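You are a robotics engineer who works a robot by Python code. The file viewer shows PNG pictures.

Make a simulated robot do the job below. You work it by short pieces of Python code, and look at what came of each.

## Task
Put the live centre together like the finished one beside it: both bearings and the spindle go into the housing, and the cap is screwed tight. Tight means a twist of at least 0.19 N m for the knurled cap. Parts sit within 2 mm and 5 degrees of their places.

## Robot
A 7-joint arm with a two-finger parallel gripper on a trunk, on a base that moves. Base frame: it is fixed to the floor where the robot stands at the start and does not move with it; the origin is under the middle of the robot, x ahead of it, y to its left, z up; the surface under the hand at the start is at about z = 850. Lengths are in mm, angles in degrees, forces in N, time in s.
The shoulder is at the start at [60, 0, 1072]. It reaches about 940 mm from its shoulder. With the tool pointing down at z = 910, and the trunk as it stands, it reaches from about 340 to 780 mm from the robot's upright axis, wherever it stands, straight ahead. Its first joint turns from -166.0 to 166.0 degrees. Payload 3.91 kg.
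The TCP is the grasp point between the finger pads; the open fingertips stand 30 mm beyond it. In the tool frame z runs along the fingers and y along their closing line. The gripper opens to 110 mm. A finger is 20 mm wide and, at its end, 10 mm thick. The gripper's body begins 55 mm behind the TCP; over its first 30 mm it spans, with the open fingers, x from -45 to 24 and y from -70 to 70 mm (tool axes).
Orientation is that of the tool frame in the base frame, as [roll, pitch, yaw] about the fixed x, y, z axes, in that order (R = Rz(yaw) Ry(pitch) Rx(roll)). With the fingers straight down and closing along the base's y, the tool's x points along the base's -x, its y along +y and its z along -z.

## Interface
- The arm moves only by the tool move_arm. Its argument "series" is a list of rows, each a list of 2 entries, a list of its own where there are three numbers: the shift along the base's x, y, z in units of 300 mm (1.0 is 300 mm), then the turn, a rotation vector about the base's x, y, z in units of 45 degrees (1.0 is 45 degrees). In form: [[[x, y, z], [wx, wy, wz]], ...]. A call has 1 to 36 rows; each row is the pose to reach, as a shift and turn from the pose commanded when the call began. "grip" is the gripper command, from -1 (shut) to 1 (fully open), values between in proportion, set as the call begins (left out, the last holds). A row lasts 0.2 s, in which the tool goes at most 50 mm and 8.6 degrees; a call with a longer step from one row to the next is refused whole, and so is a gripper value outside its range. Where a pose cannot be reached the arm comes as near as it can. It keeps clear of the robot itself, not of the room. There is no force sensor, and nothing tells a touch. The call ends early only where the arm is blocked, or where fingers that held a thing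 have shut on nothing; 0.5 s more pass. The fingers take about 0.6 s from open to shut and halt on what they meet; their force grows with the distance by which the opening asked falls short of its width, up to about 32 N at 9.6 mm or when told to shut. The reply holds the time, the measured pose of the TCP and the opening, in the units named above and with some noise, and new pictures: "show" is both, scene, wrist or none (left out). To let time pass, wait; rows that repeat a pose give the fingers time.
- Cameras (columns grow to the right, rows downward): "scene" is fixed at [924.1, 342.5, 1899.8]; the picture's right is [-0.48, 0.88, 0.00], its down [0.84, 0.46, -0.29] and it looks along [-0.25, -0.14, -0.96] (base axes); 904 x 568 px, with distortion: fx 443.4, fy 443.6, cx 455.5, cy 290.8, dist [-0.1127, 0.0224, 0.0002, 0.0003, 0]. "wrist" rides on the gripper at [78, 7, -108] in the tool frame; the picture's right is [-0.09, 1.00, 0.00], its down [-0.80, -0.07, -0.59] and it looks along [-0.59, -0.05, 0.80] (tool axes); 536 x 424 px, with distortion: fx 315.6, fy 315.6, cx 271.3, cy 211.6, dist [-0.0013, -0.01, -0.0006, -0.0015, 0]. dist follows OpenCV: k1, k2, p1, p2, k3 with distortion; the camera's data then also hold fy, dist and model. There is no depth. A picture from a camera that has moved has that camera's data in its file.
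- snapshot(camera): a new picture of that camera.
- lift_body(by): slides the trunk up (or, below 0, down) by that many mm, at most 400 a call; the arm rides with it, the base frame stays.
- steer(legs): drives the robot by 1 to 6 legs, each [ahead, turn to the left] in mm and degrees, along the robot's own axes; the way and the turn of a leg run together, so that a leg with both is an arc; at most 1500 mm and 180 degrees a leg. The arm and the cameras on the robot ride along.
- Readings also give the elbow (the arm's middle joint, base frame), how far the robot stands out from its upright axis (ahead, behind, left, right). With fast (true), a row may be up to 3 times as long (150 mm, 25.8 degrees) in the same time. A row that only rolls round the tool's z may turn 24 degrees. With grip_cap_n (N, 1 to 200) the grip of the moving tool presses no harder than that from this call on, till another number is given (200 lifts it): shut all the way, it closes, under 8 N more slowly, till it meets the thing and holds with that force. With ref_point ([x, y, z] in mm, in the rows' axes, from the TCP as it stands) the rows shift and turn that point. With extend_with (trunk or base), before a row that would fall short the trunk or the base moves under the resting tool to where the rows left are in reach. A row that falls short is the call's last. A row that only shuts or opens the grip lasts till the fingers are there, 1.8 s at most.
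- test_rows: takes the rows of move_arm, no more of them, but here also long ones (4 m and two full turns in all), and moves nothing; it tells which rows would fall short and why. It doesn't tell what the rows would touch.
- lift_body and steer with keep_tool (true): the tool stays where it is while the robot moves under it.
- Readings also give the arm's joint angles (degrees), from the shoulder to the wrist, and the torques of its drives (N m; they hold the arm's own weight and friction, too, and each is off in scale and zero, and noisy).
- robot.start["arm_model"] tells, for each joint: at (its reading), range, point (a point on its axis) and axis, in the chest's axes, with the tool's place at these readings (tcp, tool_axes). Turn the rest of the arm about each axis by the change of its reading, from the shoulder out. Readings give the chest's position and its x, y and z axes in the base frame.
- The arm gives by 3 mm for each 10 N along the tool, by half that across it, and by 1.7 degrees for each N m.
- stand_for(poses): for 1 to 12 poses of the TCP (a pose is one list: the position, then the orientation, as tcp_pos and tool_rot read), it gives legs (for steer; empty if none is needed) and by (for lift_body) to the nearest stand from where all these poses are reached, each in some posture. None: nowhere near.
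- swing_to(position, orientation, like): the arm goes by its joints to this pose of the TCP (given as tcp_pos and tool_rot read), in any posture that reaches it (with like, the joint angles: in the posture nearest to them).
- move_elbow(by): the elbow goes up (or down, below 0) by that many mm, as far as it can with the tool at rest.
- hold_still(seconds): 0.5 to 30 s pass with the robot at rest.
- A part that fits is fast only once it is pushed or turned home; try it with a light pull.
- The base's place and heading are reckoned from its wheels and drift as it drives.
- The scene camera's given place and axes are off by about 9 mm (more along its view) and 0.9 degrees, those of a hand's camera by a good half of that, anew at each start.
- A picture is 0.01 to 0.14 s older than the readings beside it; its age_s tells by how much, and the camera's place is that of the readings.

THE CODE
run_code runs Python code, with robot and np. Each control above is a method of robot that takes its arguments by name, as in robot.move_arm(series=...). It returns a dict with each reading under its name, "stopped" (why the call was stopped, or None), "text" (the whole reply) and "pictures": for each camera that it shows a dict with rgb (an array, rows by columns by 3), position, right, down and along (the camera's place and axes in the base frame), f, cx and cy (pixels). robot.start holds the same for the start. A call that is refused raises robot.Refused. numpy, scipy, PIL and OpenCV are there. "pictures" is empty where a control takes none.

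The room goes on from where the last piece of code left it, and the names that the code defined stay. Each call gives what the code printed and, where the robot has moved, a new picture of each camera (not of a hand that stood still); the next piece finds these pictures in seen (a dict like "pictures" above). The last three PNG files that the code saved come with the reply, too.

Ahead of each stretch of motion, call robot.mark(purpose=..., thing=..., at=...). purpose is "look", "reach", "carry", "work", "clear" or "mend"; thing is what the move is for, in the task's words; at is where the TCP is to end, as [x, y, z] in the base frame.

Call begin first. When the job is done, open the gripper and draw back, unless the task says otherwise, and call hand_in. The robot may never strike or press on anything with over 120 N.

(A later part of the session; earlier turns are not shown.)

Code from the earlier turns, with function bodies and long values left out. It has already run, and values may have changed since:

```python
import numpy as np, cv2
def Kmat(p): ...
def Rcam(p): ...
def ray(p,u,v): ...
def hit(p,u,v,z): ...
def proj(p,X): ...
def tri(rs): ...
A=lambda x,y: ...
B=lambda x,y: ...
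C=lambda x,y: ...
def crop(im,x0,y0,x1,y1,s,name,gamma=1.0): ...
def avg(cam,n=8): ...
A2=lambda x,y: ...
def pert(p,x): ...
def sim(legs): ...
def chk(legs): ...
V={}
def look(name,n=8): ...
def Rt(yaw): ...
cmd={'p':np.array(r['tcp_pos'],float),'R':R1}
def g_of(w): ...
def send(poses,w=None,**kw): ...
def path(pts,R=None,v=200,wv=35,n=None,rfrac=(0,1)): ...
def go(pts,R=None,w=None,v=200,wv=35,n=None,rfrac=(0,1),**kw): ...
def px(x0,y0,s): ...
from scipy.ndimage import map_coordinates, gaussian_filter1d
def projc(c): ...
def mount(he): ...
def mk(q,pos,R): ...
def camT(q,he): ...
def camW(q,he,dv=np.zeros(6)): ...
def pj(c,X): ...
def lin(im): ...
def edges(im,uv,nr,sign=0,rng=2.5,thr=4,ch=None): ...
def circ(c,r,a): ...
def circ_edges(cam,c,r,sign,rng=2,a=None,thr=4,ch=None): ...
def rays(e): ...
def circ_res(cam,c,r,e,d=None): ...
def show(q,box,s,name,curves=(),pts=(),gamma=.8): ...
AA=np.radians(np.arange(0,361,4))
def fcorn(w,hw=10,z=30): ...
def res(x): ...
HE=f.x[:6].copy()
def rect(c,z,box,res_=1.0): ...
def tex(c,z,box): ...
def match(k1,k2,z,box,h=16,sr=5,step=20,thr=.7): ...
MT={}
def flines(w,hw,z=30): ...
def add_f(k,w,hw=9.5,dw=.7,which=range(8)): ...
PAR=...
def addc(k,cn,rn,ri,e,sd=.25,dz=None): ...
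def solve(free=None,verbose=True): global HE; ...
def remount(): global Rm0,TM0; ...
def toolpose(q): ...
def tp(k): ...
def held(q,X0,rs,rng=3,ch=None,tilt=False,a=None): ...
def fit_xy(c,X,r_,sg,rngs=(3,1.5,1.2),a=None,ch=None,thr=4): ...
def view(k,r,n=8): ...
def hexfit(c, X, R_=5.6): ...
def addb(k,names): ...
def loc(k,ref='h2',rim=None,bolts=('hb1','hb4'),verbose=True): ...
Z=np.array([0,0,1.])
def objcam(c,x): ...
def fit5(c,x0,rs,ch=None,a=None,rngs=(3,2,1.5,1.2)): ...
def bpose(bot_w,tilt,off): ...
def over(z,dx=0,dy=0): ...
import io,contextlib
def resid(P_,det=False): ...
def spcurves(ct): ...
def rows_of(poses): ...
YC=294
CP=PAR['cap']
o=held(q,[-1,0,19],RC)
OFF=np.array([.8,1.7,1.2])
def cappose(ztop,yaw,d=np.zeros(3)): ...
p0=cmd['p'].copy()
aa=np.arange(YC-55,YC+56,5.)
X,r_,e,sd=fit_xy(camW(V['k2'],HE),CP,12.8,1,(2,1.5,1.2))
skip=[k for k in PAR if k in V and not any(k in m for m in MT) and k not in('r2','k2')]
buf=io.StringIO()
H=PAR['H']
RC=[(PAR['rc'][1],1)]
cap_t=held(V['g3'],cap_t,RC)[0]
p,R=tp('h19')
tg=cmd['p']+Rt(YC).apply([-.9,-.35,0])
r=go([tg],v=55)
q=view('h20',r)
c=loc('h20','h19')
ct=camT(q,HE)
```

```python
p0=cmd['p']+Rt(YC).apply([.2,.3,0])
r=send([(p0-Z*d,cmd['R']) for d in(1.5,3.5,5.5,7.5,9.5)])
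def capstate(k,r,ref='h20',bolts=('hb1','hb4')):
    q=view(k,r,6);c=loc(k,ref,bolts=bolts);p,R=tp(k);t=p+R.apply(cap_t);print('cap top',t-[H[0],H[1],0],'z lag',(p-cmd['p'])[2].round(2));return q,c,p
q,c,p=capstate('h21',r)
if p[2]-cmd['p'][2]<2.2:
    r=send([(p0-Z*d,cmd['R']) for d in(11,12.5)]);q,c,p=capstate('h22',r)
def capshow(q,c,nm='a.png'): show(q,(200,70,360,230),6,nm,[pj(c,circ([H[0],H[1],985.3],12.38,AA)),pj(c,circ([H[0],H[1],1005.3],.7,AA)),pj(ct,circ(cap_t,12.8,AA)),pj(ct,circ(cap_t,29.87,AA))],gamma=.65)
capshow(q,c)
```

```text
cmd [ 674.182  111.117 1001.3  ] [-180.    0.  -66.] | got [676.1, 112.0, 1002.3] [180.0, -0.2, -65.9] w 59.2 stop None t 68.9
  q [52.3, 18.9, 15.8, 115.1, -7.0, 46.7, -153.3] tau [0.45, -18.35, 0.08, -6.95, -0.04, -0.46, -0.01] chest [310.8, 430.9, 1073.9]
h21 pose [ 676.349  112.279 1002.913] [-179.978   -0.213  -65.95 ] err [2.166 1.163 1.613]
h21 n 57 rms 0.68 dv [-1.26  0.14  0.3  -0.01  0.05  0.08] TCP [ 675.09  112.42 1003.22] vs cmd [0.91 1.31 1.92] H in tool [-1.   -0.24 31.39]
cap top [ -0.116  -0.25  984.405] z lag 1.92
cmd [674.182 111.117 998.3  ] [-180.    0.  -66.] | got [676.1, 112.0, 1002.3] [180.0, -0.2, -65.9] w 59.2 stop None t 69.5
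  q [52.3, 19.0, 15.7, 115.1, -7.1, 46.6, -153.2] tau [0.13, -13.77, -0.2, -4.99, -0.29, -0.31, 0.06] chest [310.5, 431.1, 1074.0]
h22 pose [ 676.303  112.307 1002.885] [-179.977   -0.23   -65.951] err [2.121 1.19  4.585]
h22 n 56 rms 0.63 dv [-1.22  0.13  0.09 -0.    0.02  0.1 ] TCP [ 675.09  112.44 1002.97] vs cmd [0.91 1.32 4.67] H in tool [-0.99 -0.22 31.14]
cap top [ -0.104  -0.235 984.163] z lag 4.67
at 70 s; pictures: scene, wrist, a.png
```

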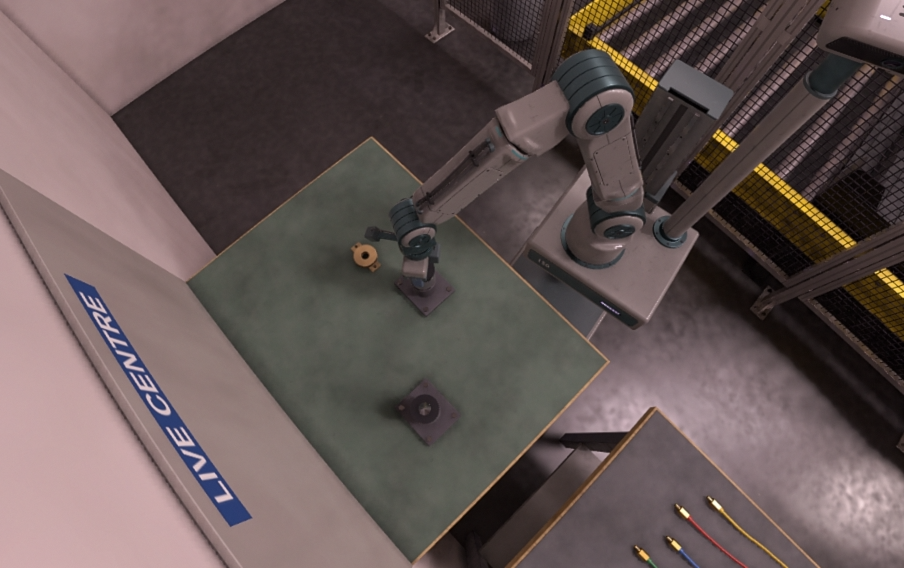

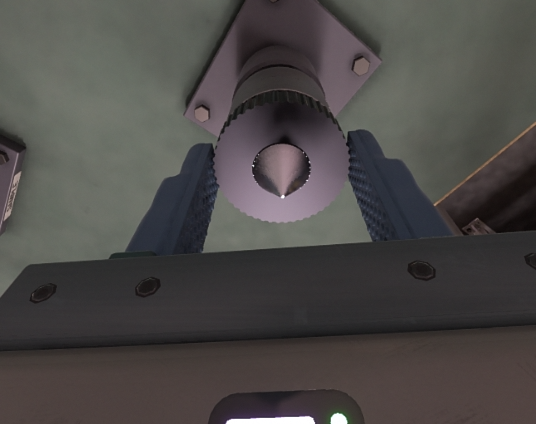

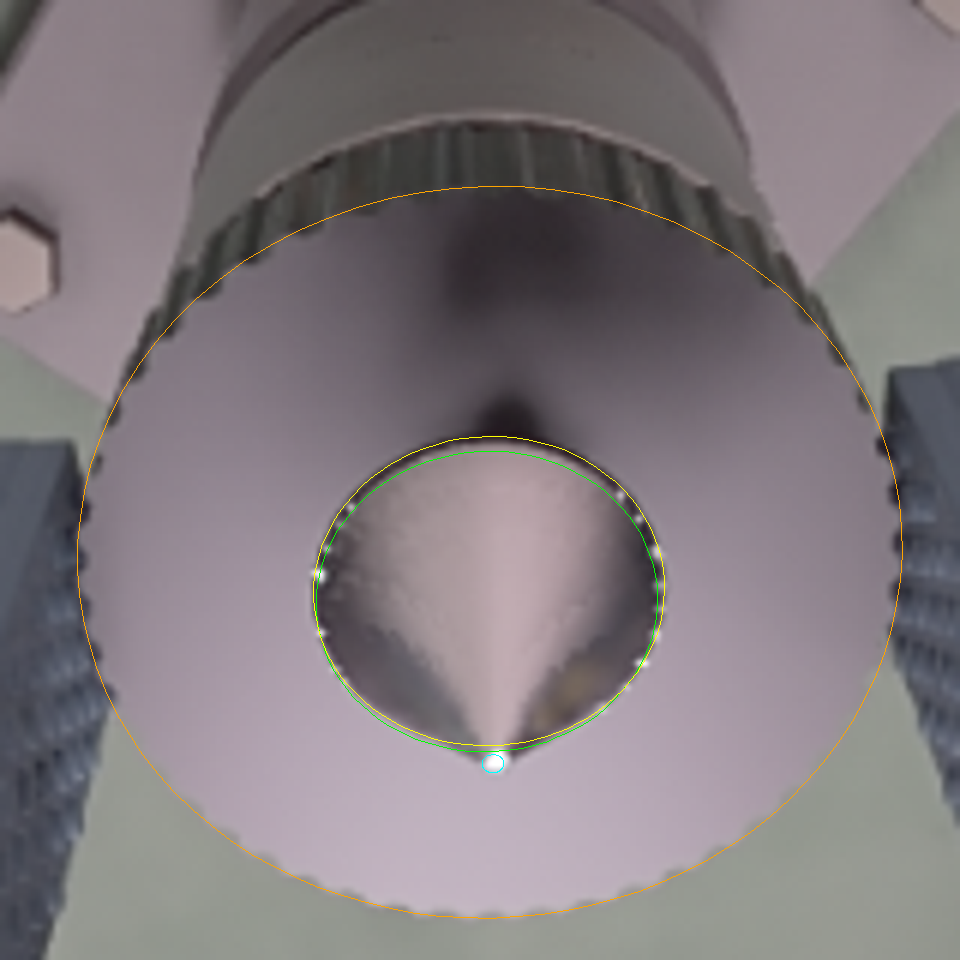

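```python
robot.mark(purpose="work",thing="knurled cap: screw it tight",at=[675,113,997])
OFF=np.array([.8,1.6,1.2]);yaw=float(YC)
def turn(dy,z0,z1,step=15,**kw):
    global yaw
    for st in(step,8.4):
        n=int(np.ceil(abs(dy)/st));ps=[cappose(z0+(z1-z0)*(i+1)/n,yaw+dy*(i+1)/n) for i in range(n)]
        try: r=send(ps,**kw);break
        except robot.Refused as e: print('refused',e)
    else: raise RuntimeError
    yaw+=dy;print('  yaw lag',round((r['tool_rot'][2]-yaw+180)%360-180,2));return r
r=turn(-160,982,981,w=0,grip_cap_n=15)
q,c,p=capstate('t1',r,'h4');capshow(q,c)
```

```text
cmd [673.614 112.296 998.609] [180.   0. 134.] | got [674.1, 113.9, 1002.2] [-180.0, -0.2, 134.1] w 59.4 stop None t 72.1
  q [25.7, 18.9, -15.7, 115.3, 6.9, 46.7, -6.1] tau [0.52, -14.77, -1.52, -5.09, -0.12, -0.31, 0.11] chest [310.6, 431.2, 1073.9]
  yaw lag 0.1
t1 pose [ 674.133  113.739 1002.833] [-179.979   -0.136  134.134] err [0.519 1.443 4.224]
t1 n 44 rms 0.94 dv [ 0.09  0.19 -0.07 -0.02  0.04  0.14] TCP [ 674.22  113.93 1002.76] vs cmd [0.61 1.64 4.15] H in tool [-1.01  0.11 30.93]
cap top [ -0.237   0.06  983.949] z lag 4.15
at 72 s; pictures: scene, wrist, a.png
```

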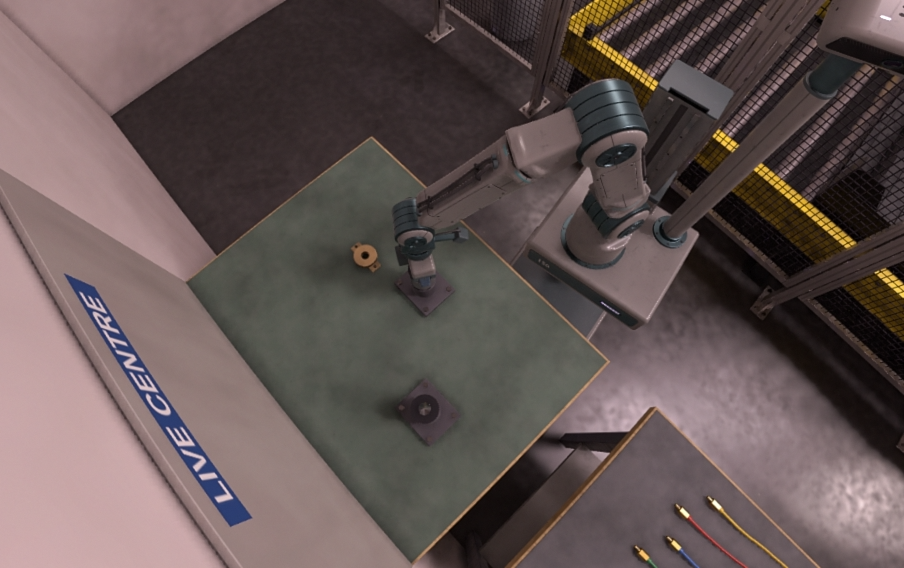

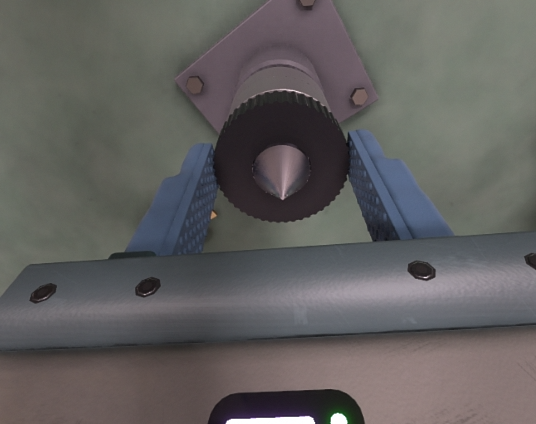

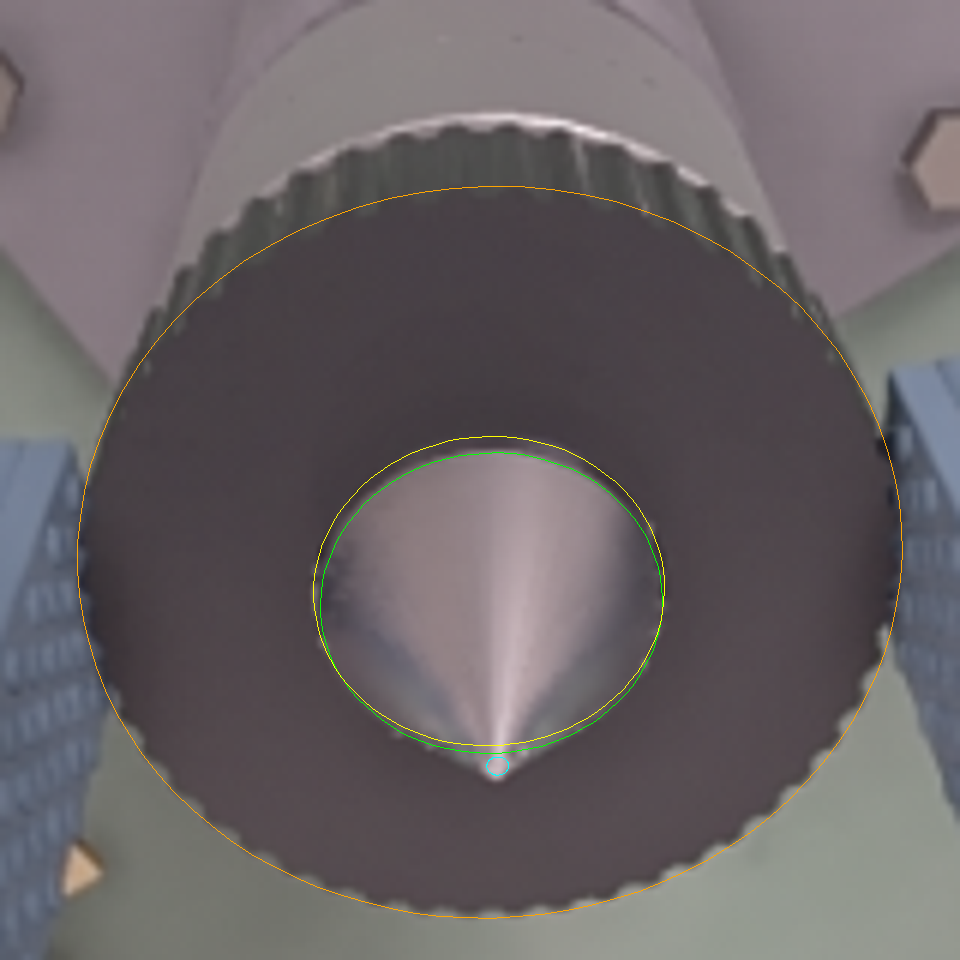

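```python
r=turn(-168,981,980.6)
q,c,p=capstate('t2',r,'h22');capshow(q,c)
```

```text
cmd [674.755 111.27  998.209] [180.   0. -34.] | got [674.5, 112.6, 1001.3] [-180.0, -0.2, -33.8] w 59.4 stop None t 74.9
  q [-3.7, 27.1, -52.8, 115.2, 28.0, 50.9, 143.0] tau [0.73, -14.29, -3.43, -4.86, -0.21, 0.02, 0.09] chest [310.8, 431.1, 1073.9]
  yaw lag 0.2
t2 pose [ 674.644  112.733 1001.653] [179.999  -0.238 -33.859] err [-0.111  1.463  3.444]
t2 n 0 rms 0.39 dv [ 0.91  0.14 -0.69  0.   -0.01  0.01] TCP [ 675.56  112.87 1000.96] vs cmd [0.8  1.6  2.75] H in tool [-0.9  -0.02 29.13]
cap top [  0.07   -0.042 982.148] z lag 2.75
at 75 s; pictures: scene, wrist, a.png
```

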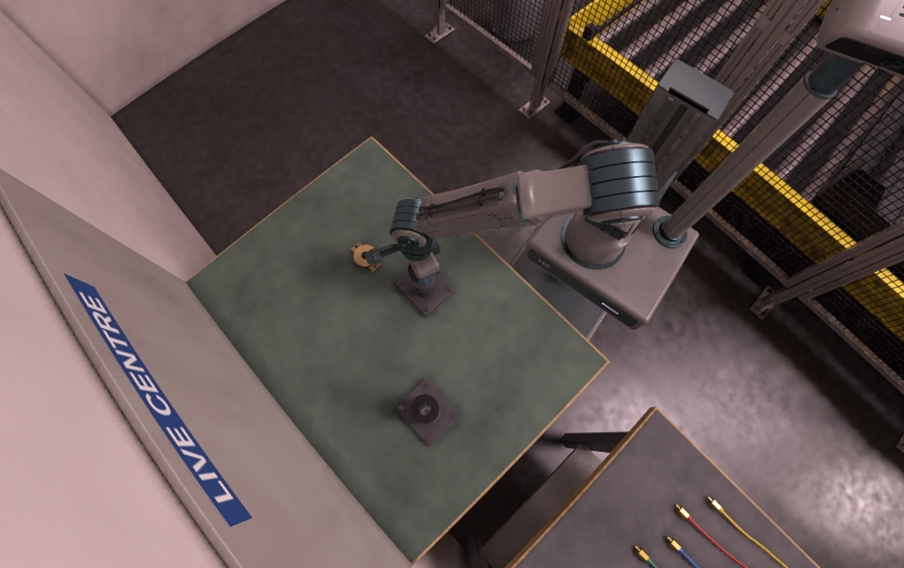

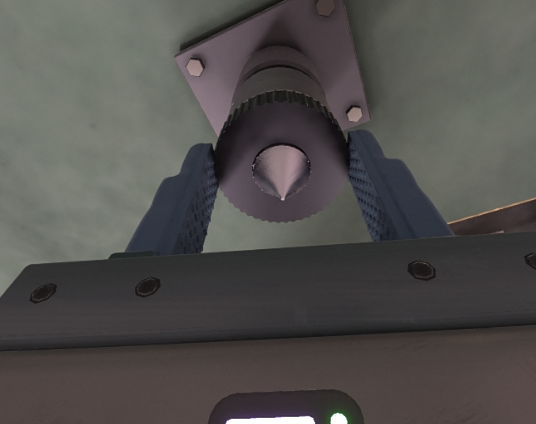

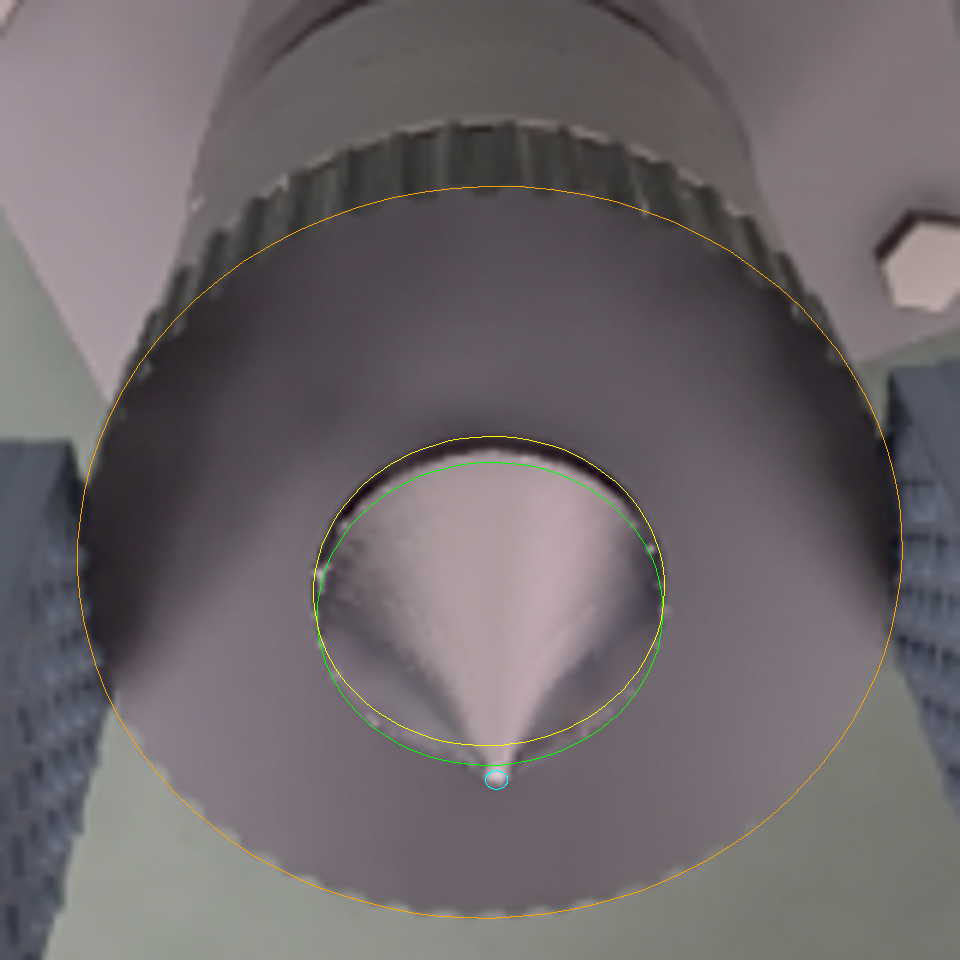

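```python
r=turn(-24,980.8,981.9,step=12)
cap_t=np.array([0,0,19.6])
ps=[cappose(982.2,yaw)]*2+[cappose(982.2,yaw+a) for a in np.linspace(0,352,17)[1:]]
try: r=send(ps,w=74)
except robot.Refused as e: print(e);raise
yaw+=352
q,c,p=capstate('t3',r,'h22');capshow(q,c)
```

```text
cmd [674.517 111.055 999.509] [180.   0. -58.] | got [674.3, 112.4, 1001.2] [180.0, -0.2, -57.9] w 59.4 stop None t 75.8
  q [-7.7, 29.8, -58.7, 115.2, 32.3, 52.7, 163.2] tau [0.19, -15.46, -3.83, -5.6, 0.11, 0.09, 0.06] chest [310.7, 430.9, 1073.9]
  yaw lag 0.1
cmd [ 674.131  111.723 1000.6  ] [-180.    0.  -66.] | got [674.2, 113.7, 1001.2] [179.9, 0.0, -65.8] w 74.5 stop None t 79.8
  q [52.0, 18.9, 15.4, 115.4, -6.9, 46.5, -153.4] tau [0.12, -19.05, -0.03, -6.28, 0.05, -0.07, 0.06] chest [310.9, 430.8, 1073.9]
t3 pose [ 674.71   113.59  1001.219] [179.928  -0.057 -65.829] err [0.58  1.867 0.619]
t3 n 49 rms 0.66 dv [-0.1  -0.03  0.64 -0.01  0.02  0.11] TCP [ 674.61  113.56 1001.86] vs cmd [0.48 1.84 1.26] H in tool [ 0.32 -0.25 30.03]
cap top [ -0.344   0.208 982.257] z lag 1.26
at 80 s; pictures: scene, wrist, a.png
```

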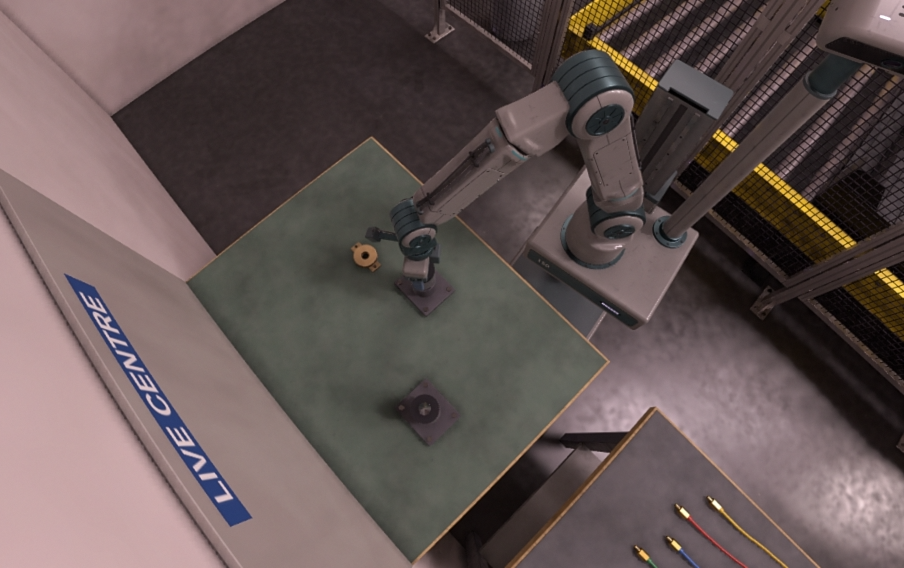

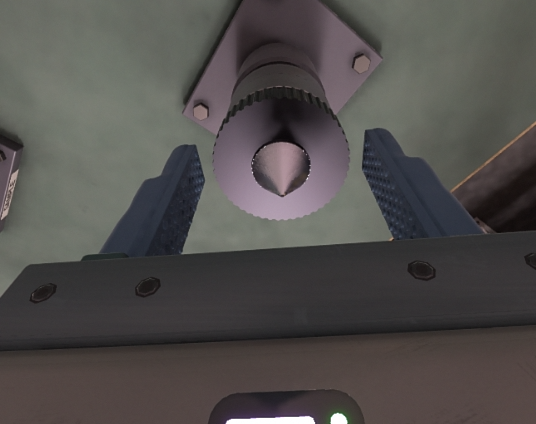

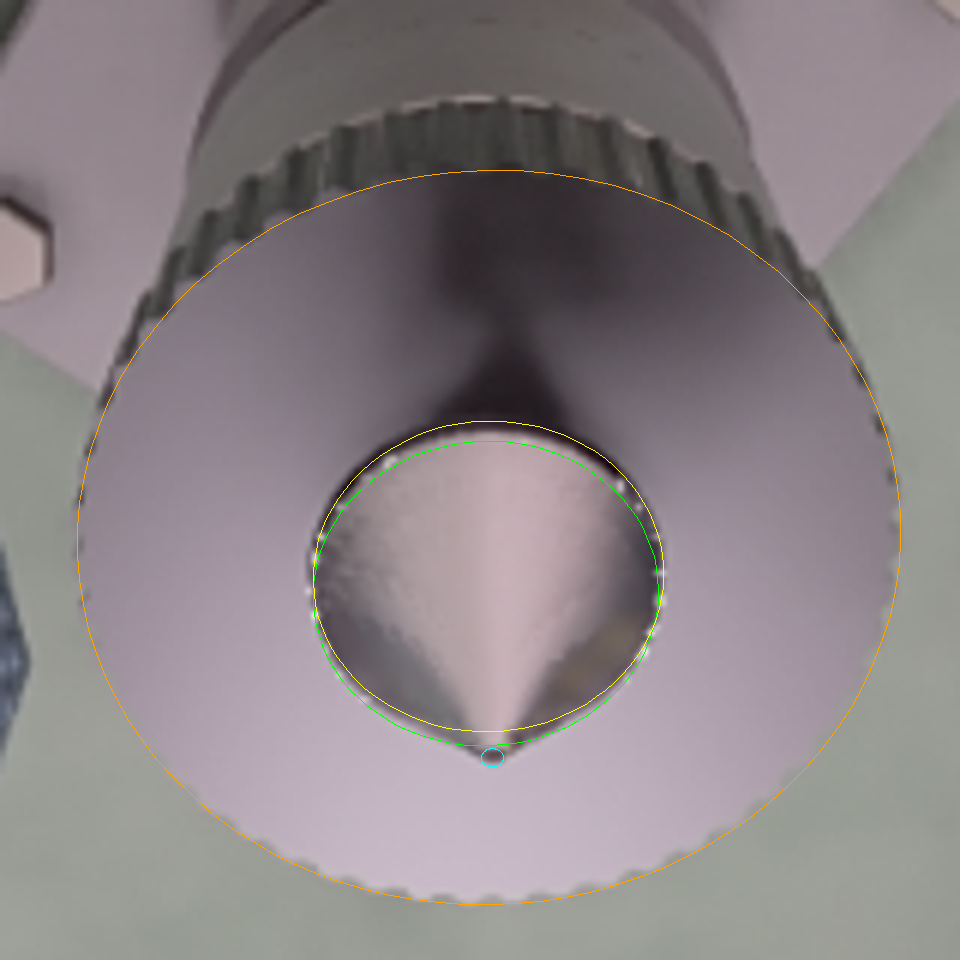

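```python
r=send([(cmd['p'],cmd['R'])],w=0)
zc=981.3
def stroke(chunks,pitch):
    global zc
    for dy in chunks:
        z1=zc+dy/360*pitch;r=turn(dy,zc,z1,step=15);zc=z1
        if abs(r['joint torques'][6])>.3 or r['stopped']: break
    return r
r=stroke([-160,-75,-60,-57],2.3)
q,c,p=capstate('t4',r,'t3' if yaw<0 else 't1');capshow(q,c);print(yaw,zc)
```

```text
cmd [ 674.131  111.723 1000.6  ] [-180.    0.  -66.] | got [674.3, 113.6, 1001.1] [179.9, -0.2, -65.8] w 59.3 stop None t 81.2
  q [51.9, 18.9, 15.4, 115.4, -6.8, 46.5, -153.4] tau [0.36, -18.34, 0.17, -6.58, -0.05, -0.01, -0.04] chest [310.8, 430.8, 1073.9]
cmd [674.131 111.723 998.678] [180.   0. 134.] | got [675.7, 112.1, 1000.8] [-180.0, 0.0, 134.0] w 59.3 stop None t 84.0
  q [25.4, 19.2, -16.0, 115.2, 7.2, 46.5, -6.1] tau [0.29, -16.27, -1.62, -5.9, -0.26, 0.15, 0.05] chest [310.9, 430.9, 1073.9]
  yaw lag 0.0
cmd [674.131 111.723 998.199] [180.   0.  59.] | got [676.0, 113.2, 1001.2] [179.9, 0.3, 58.9] w 59.3 stop None t 85.4
  q [12.3, 21.1, -31.8, 115.4, 14.7, 47.3, 62.2] tau [0.06, -14.94, -1.76, -3.98, 0.06, 0.57, 0.09] chest [310.9, 430.8, 1073.9]
  yaw lag -0.1
cmd [674.131 111.723 997.815] [180.   0.  -1.] | got [675.7, 113.6, 1000.9] [-179.9, -0.1, -1.3] w 59.3 stop None t 86.6
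  q [1.7, 24.4, -45.3, 115.5, 23.0, 49.1, 114.7] tau [-0.44, -15.63, -2.01, -6.16, 0.45, 0.17, 0.09] chest [310.6, 430.8, 1073.9]
  yaw lag -0.3
cmd [674.131 111.723 997.451] [180.   0. -58.] | got [675.2, 113.0, 1001.2] [-180.0, -0.1, -57.9] w 59.3 stop None t 87.9
  q [-7.9, 30.2, -59.0, 115.4, 32.8, 52.7, 162.7] tau [0.5, -16.09, -3.72, -6.16, 0.21, -0.58, -0.01] chest [310.6, 431.1, 1073.9]
  yaw lag 0.1
t4 pose [ 674.479  112.77  1000.129] [179.965  -0.086 -57.905] err [0.348 1.047 2.678]
t4 n 38 rms 0.66 dv [ 0.09  0.75  0.09 -0.    0.01  0.03] TCP [ 674.57  113.52 1000.21] vs cmd [0.44 1.8  2.76] H in tool [ 0.32 -0.22 28.39]
cap top [ -0.358   0.166 980.615] z lag 2.76
-58.0 979.0511111111111
at 88 s; pictures: scene, wrist, a.png
```

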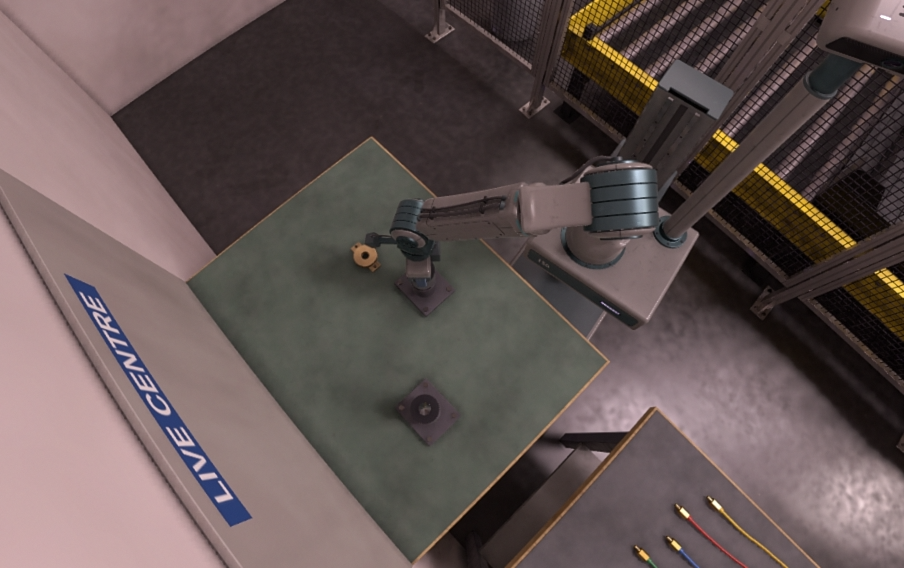

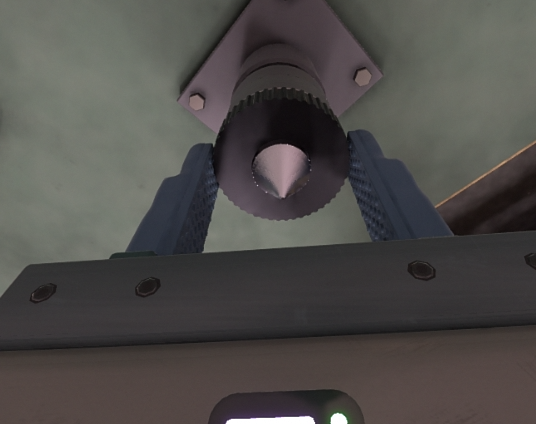

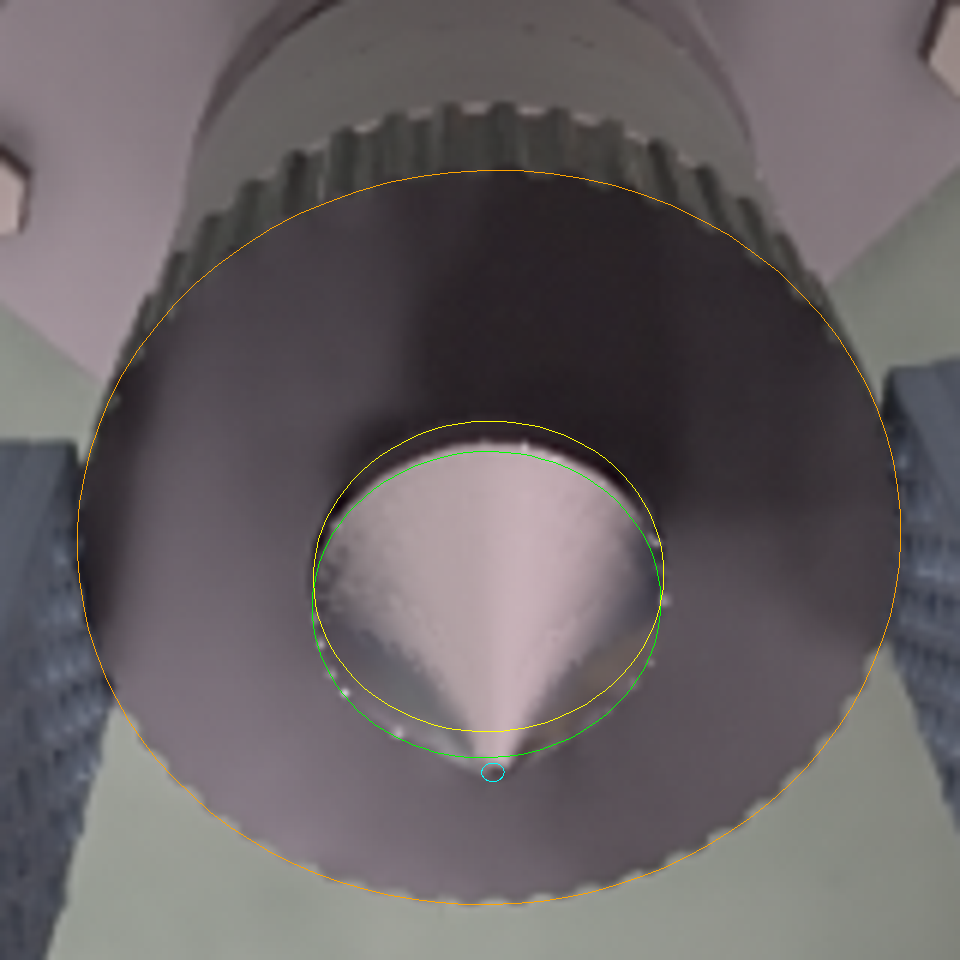

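```python
def regrip(ztop,back=352):
    global yaw
    n=int(np.ceil(back/22))
    r=send([cappose(ztop,yaw)]*2+[cappose(ztop,yaw+a) for a in np.linspace(0,back,n+1)[1:]],w=74);yaw+=back
    return send([(cmd['p'],cmd['R'])],w=0)
r=regrip(980.7);q,c,p=capstate('t5',r,'t3');capshow(q,c,'b.png')
zc=979.9
r=stroke([-160,-75,-60,-57],1.6)
q,c,p=capstate('t6',r,'t3' if yaw<0 else 't1');capshow(q,c);print(yaw,zc)
```

```text
cmd [674.131 111.723 999.1  ] [-180.    0.  -66.] | got [675.1, 113.9, 998.9] [179.9, 0.1, -65.6] w 74.0 stop None t 92.0
  q [52.0, 19.3, 15.6, 115.3, -7.2, 46.4, -153.3] tau [0.07, -18.23, -0.04, -6.72, 0.0, 0.05, 0.08] chest [310.9, 430.8, 1073.9]
cmd [674.131 111.723 999.1  ] [-180.    0.  -66.] | got [675.9, 112.5, 998.9] [179.8, 0.1, -66.0] w 59.1 stop None t 93.2
  q [52.0, 19.2, 15.4, 115.2, -7.1, 46.5, -153.0] tau [0.33, -18.48, 0.23, -6.69, 0.0, 0.03, 0.0] chest [310.8, 430.8, 1073.8]
t5 pose [675.531 112.81  999.322] [179.84    0.078 -66.017] err [1.4   1.087 0.222]
t5 n 48 rms 0.53 dv [-0.52  0.12  0.87 -0.02  0.01  0.04] TCP [ 675.01  112.93 1000.19] vs cmd [0.88 1.21 1.09] H in tool [-0.36 -0.17 28.36]
cap top [  0.016  -0.393 980.588] z lag 1.09
cmd [674.131 111.723 997.589] [180.   0. 134.] | got [675.4, 112.4, 1000.4] [-179.9, -0.1, 134.0] w 59.1 stop None t 95.8
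  q [25.3, 19.3, -16.1, 115.3, 7.2, 46.4, -6.0] tau [0.29, -16.63, -1.55, -5.86, -0.15, -0.09, 0.1] chest [310.8, 431.0, 1073.9]
  yaw lag 0.0
cmd [674.131 111.723 997.256] [180.   0.  59.] | got [675.5, 112.4, 1000.1] [-179.9, -0.1, 58.9] w 59.1 stop None t 97.2
  q [12.4, 21.4, -31.7, 115.3, 15.2, 47.4, 61.7] tau [0.19, -16.19, -2.11, -5.57, 0.05, -0.02, 0.09] chest [310.8, 430.9, 1073.9]
  yaw lag -0.1
cmd [674.131 111.723 996.989] [180.   0.  -1.] | got [675.4, 112.8, 997.7] [-179.9, -0.2, -1.1] w 59.1 stop None t 98.4
  q [1.8, 24.6, -45.3, 115.5, 23.4, 49.1, 114.3] tau [0.2, -15.62, -2.77, -5.57, -0.03, 0.02, 0.1] chest [310.8, 430.9, 1073.9]
  yaw lag -0.1
cmd [674.131 111.723 996.736] [180.   0. -58.] | got [675.3, 112.9, 997.5] [-179.8, -0.4, -58.1] w 59.1 stop None t 99.8
  q [-8.1, 30.3, -59.2, 115.7, 33.3, 52.3, 162.5] tau [0.4, -15.41, -3.23, -4.48, -0.08, 0.7, 0.15] chest [310.9, 430.7, 1073.9]
  yaw lag -0.1
t6 pose [675.575 112.673 998.247] [-179.848   -0.405  -58.125] err [1.444 0.95  1.511]
t6 n 40 rms 0.71 dv [-0.78  0.36  0.19 -0.03  0.03  0.12] TCP [674.79 113.04 998.43] vs cmd [0.66 1.31 1.7 ] H in tool [-0.36 -0.21 26.61]
cap top [ -0.029  -0.384 978.834] z lag 1.7
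-58.0 978.3355555555555
at 100 s; pictures: scene, wrist, b.png, a.png
```

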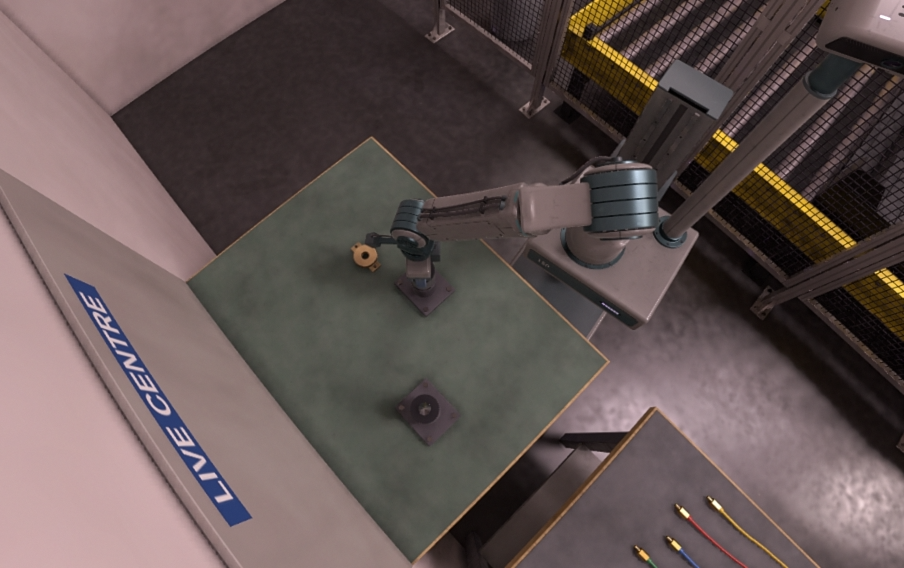

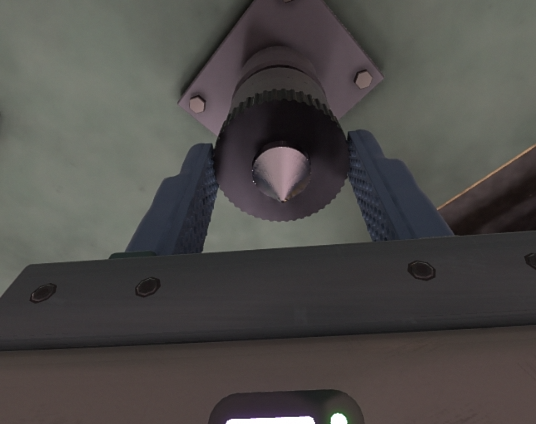

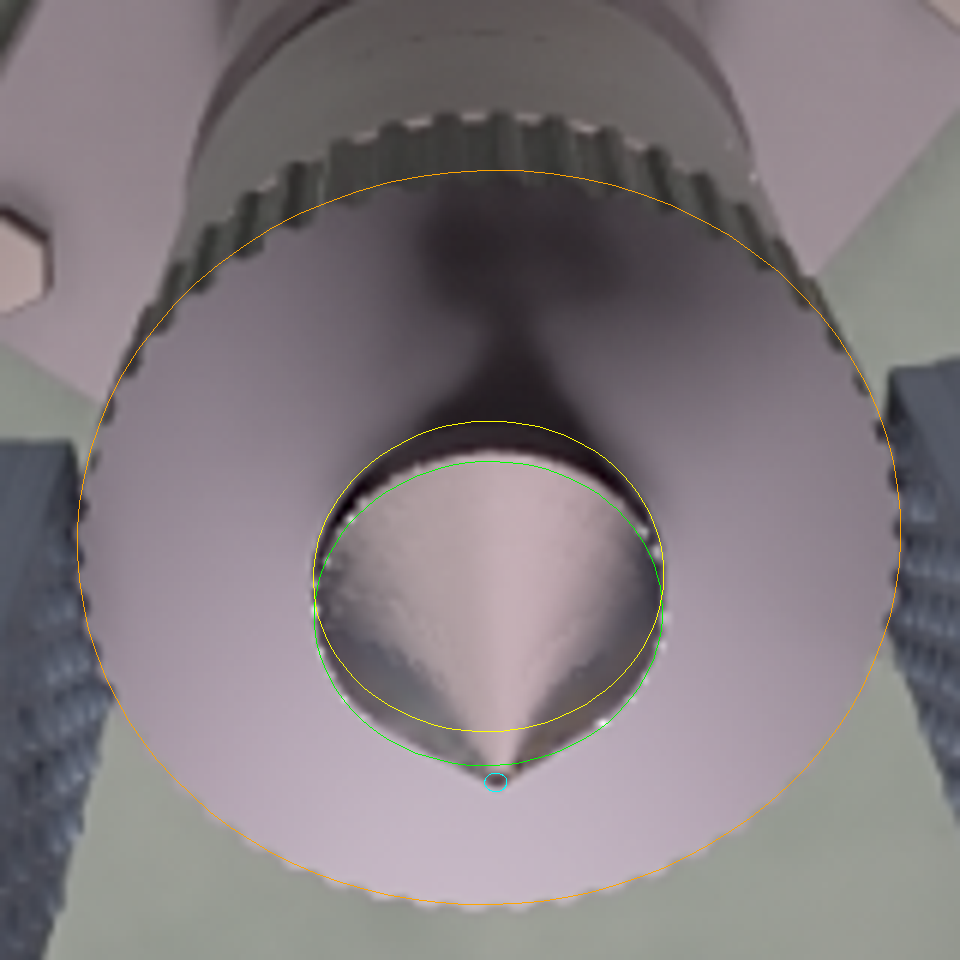

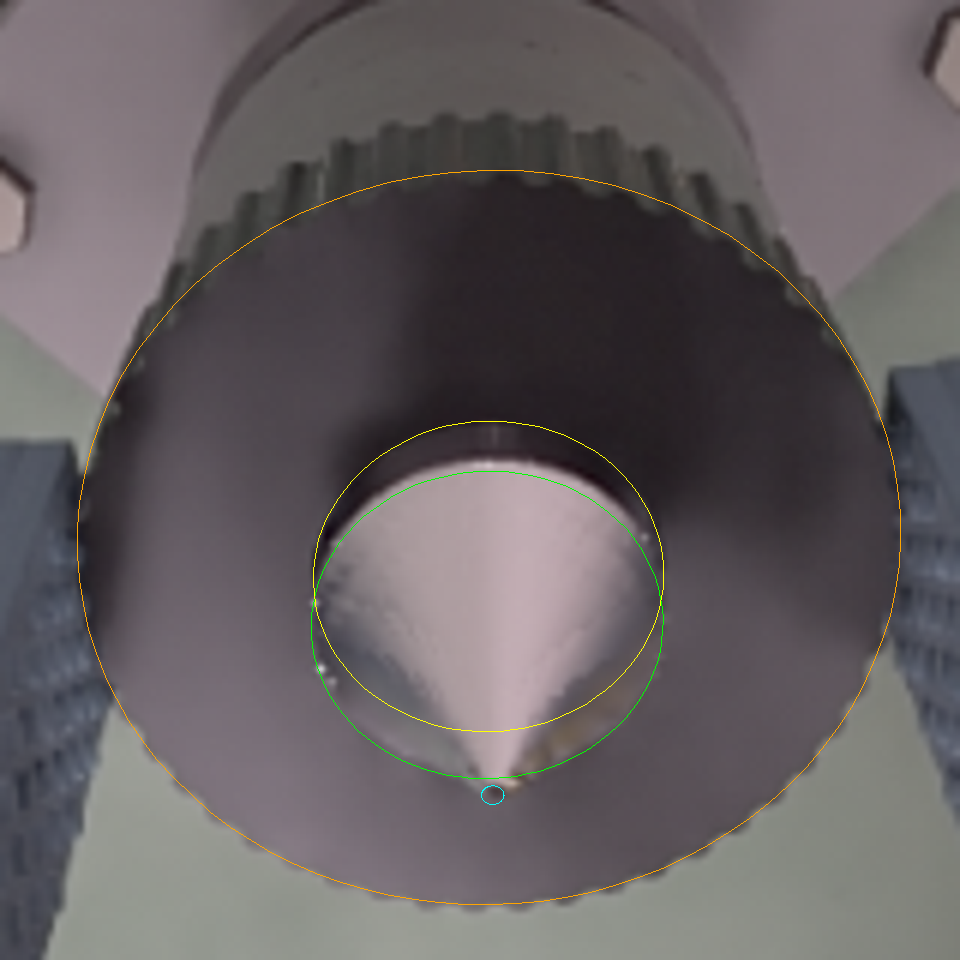

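```python
r=regrip(979.3);q,c,p=capstate('t7',r,'t3');capshow(q,c,'b.png')
zc=978.7
r=stroke([-44]*8,1.6)
q=view('t8',r,6);c=camW(q,HE);capshow(q,c);print(yaw,zc)
```

```text
cmd [674.131 111.723 997.7  ] [-180.    0.  -66.] | got [675.8, 113.5, 997.7] [179.8, -0.2, -65.9] w 74.0 stop None t 103.9
  q [52.1, 19.2, 15.7, 115.5, -7.4, 46.1, -152.7] tau [0.52, -19.1, -0.08, -6.19, 0.04, -0.05, 0.06] chest [310.9, 430.8, 1073.9]
cmd [674.131 111.723 997.7  ] [-180.    0.  -66.] | got [675.2, 113.8, 996.9] [-179.9, -0.1, -66.0] w 59.2 stop None t 105.3
  q [52.3, 19.2, 15.7, 115.6, -7.1, 46.0, -153.2] tau [0.48, -18.18, 0.38, -6.6, 0.11, -0.2, -0.06] chest [310.8, 430.7, 1073.8]
t7 pose [675.46  113.275 997.351] [-179.909   -0.081  -65.962] err [ 1.329  1.552 -0.349]
t7 n 48 rms 0.62 dv [-0.9   0.25  0.95 -0.03 -0.    0.15] TCP [674.56 113.52 998.3 ] vs cmd [0.43 1.8  0.6 ] H in tool [ 0.28 -0.22 26.48]
cap top [ -0.331   0.175 978.7  ] z lag 0.6
cmd [674.131 111.723 996.904] [-180.    0. -110.] | got [675.6, 113.9, 996.8] [-179.9, -0.1, -109.5] w 59.2 stop None t 106.2
  q [44.9, 18.7, 7.1, 115.6, -3.2, 45.6, -113.1] tau [0.32, -18.92, -0.59, -6.48, 0.33, 0.07, 0.31] chest [310.9, 430.8, 1073.9]
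  yaw lag 0.5
t8 pose [675.711 114.185 997.476] [-179.882   -0.098 -109.508] err [1.581 2.462 0.571]
250.0 978.5044444444445
at 106 s; pictures: scene, wrist, b.png, a.png
```

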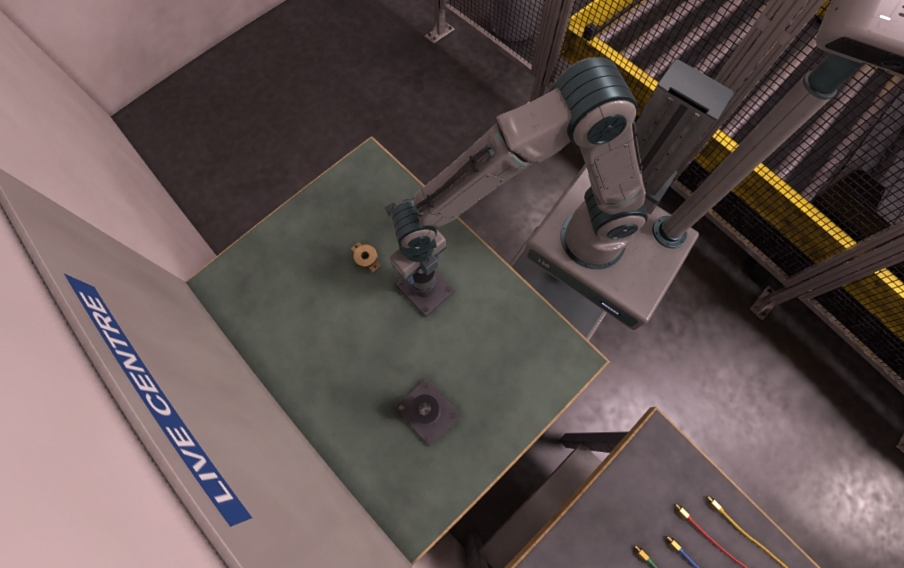

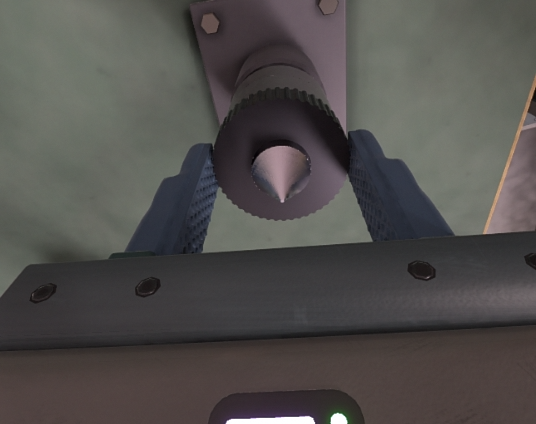

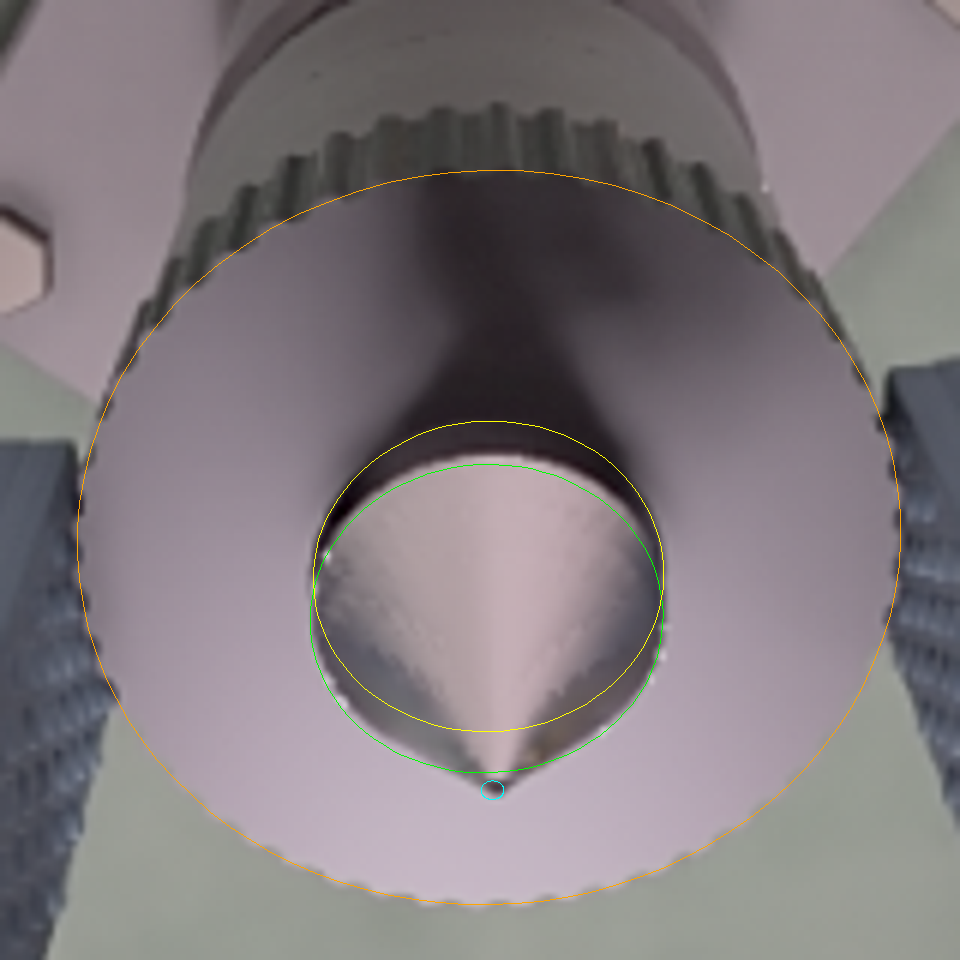

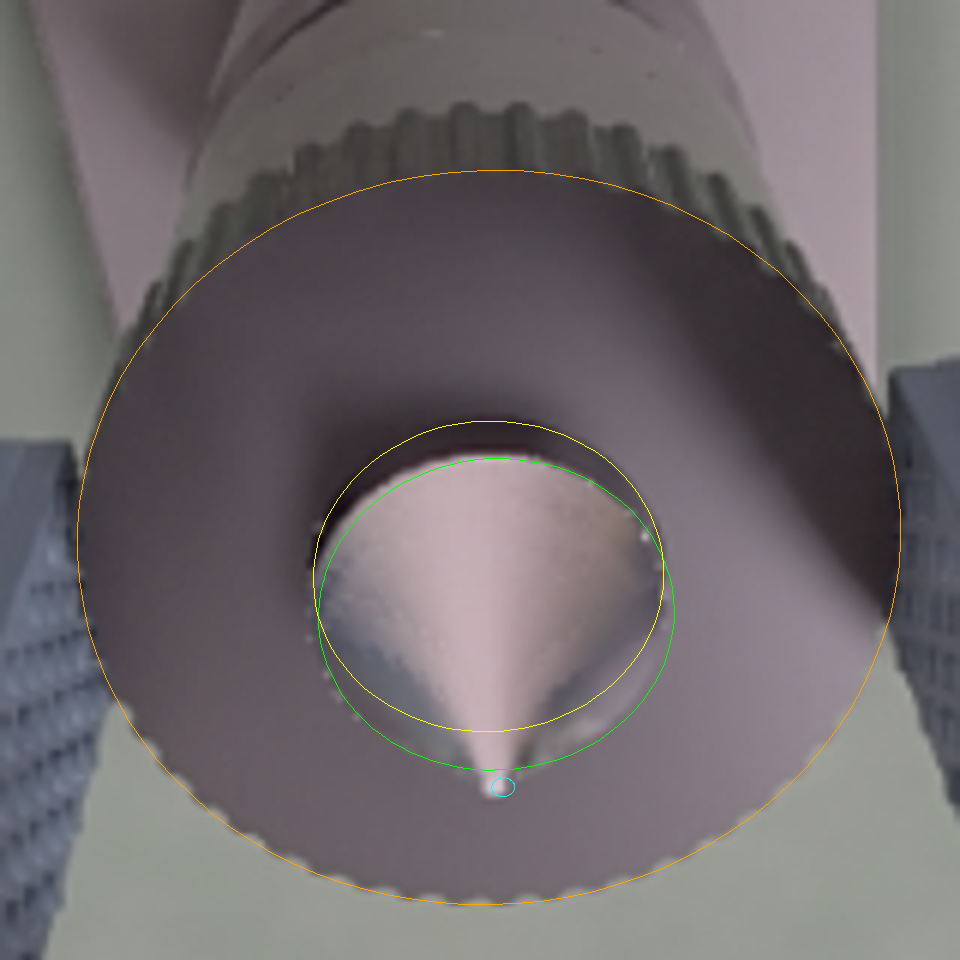

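```python
r=send([(cmd['p'],cmd['R'])],w=0,grip_cap_n=27)
r=turn(-6,zc,zc,step=2)
q=view('t9',r,6);c=camW(q,HE);capshow(q,c)
def phase(k):
    a=np.radians(np.arange(-55,55,.25));ct=camT(V[k],HE);out=[]
    for a_,dz in((a,13.6),(a+np.pi,0)):
        g=np.mean([map_coordinates(V[k]['rgb'][...,1],pj(ct,circ(cap_t+[.2,-.1,dz],rr,a_))[:,::-1].T,order=1) for rr in np.arange(28.9,30.6,.2)],0);g=g-gaussian_filter1d(g,25)
        zz=np.sum(g*np.hanning(len(g))*np.exp(-48j*a_));out.append((round(np.degrees(np.angle(zz))/48,2),round(abs(zz))))
    return out
for k in('t5','t6','t7','t8','t9'):print(k,phase(k))
```

```text
cmd [674.131 111.723 996.904] [-180.    0. -110.] | got [675.6, 113.9, 996.8] [-179.9, -0.1, -109.5] w 59.0 stop None t 106.7
  q [44.9, 18.8, 7.1, 115.6, -3.2, 45.6, -113.0] tau [0.56, -18.7, -0.36, -6.42, 0.27, -0.1, 0.38] chest [310.8, 430.8, 1073.9]
cmd [674.131 111.723 996.904] [-180.    0. -116.] | got [675.7, 114.0, 996.6] [-179.8, -0.1, -115.5] w 59.0 stop None t 107.7
  q [43.8, 18.7, 5.9, 115.6, -2.7, 45.6, -107.4] tau [0.22, -18.29, -0.7, -6.62, 0.17, 0.13, 0.23] chest [310.9, 430.8, 1073.8]
  yaw lag 0.5
t9 pose [674.843 113.778 997.65 ] [-179.804   -0.109 -115.585] err [0.713 2.055 0.745]
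t5 [(np.float64(-3.04), 1062), (np.float64(1.03), 613)]
t6 [(np.float64(-2.95), 633), (np.float64(-2.82), 746)]
t7 [(np.float64(-2.65), 805), (np.float64(1.28), 854)]
t8 [(np.float64(2.06), 835), (np.float64(2.07), 1252)]
t9 [(np.float64(0.94), 808), (np.float64(0.94), 1334)]
at 108 s; pictures: scene, wrist, a.png
```

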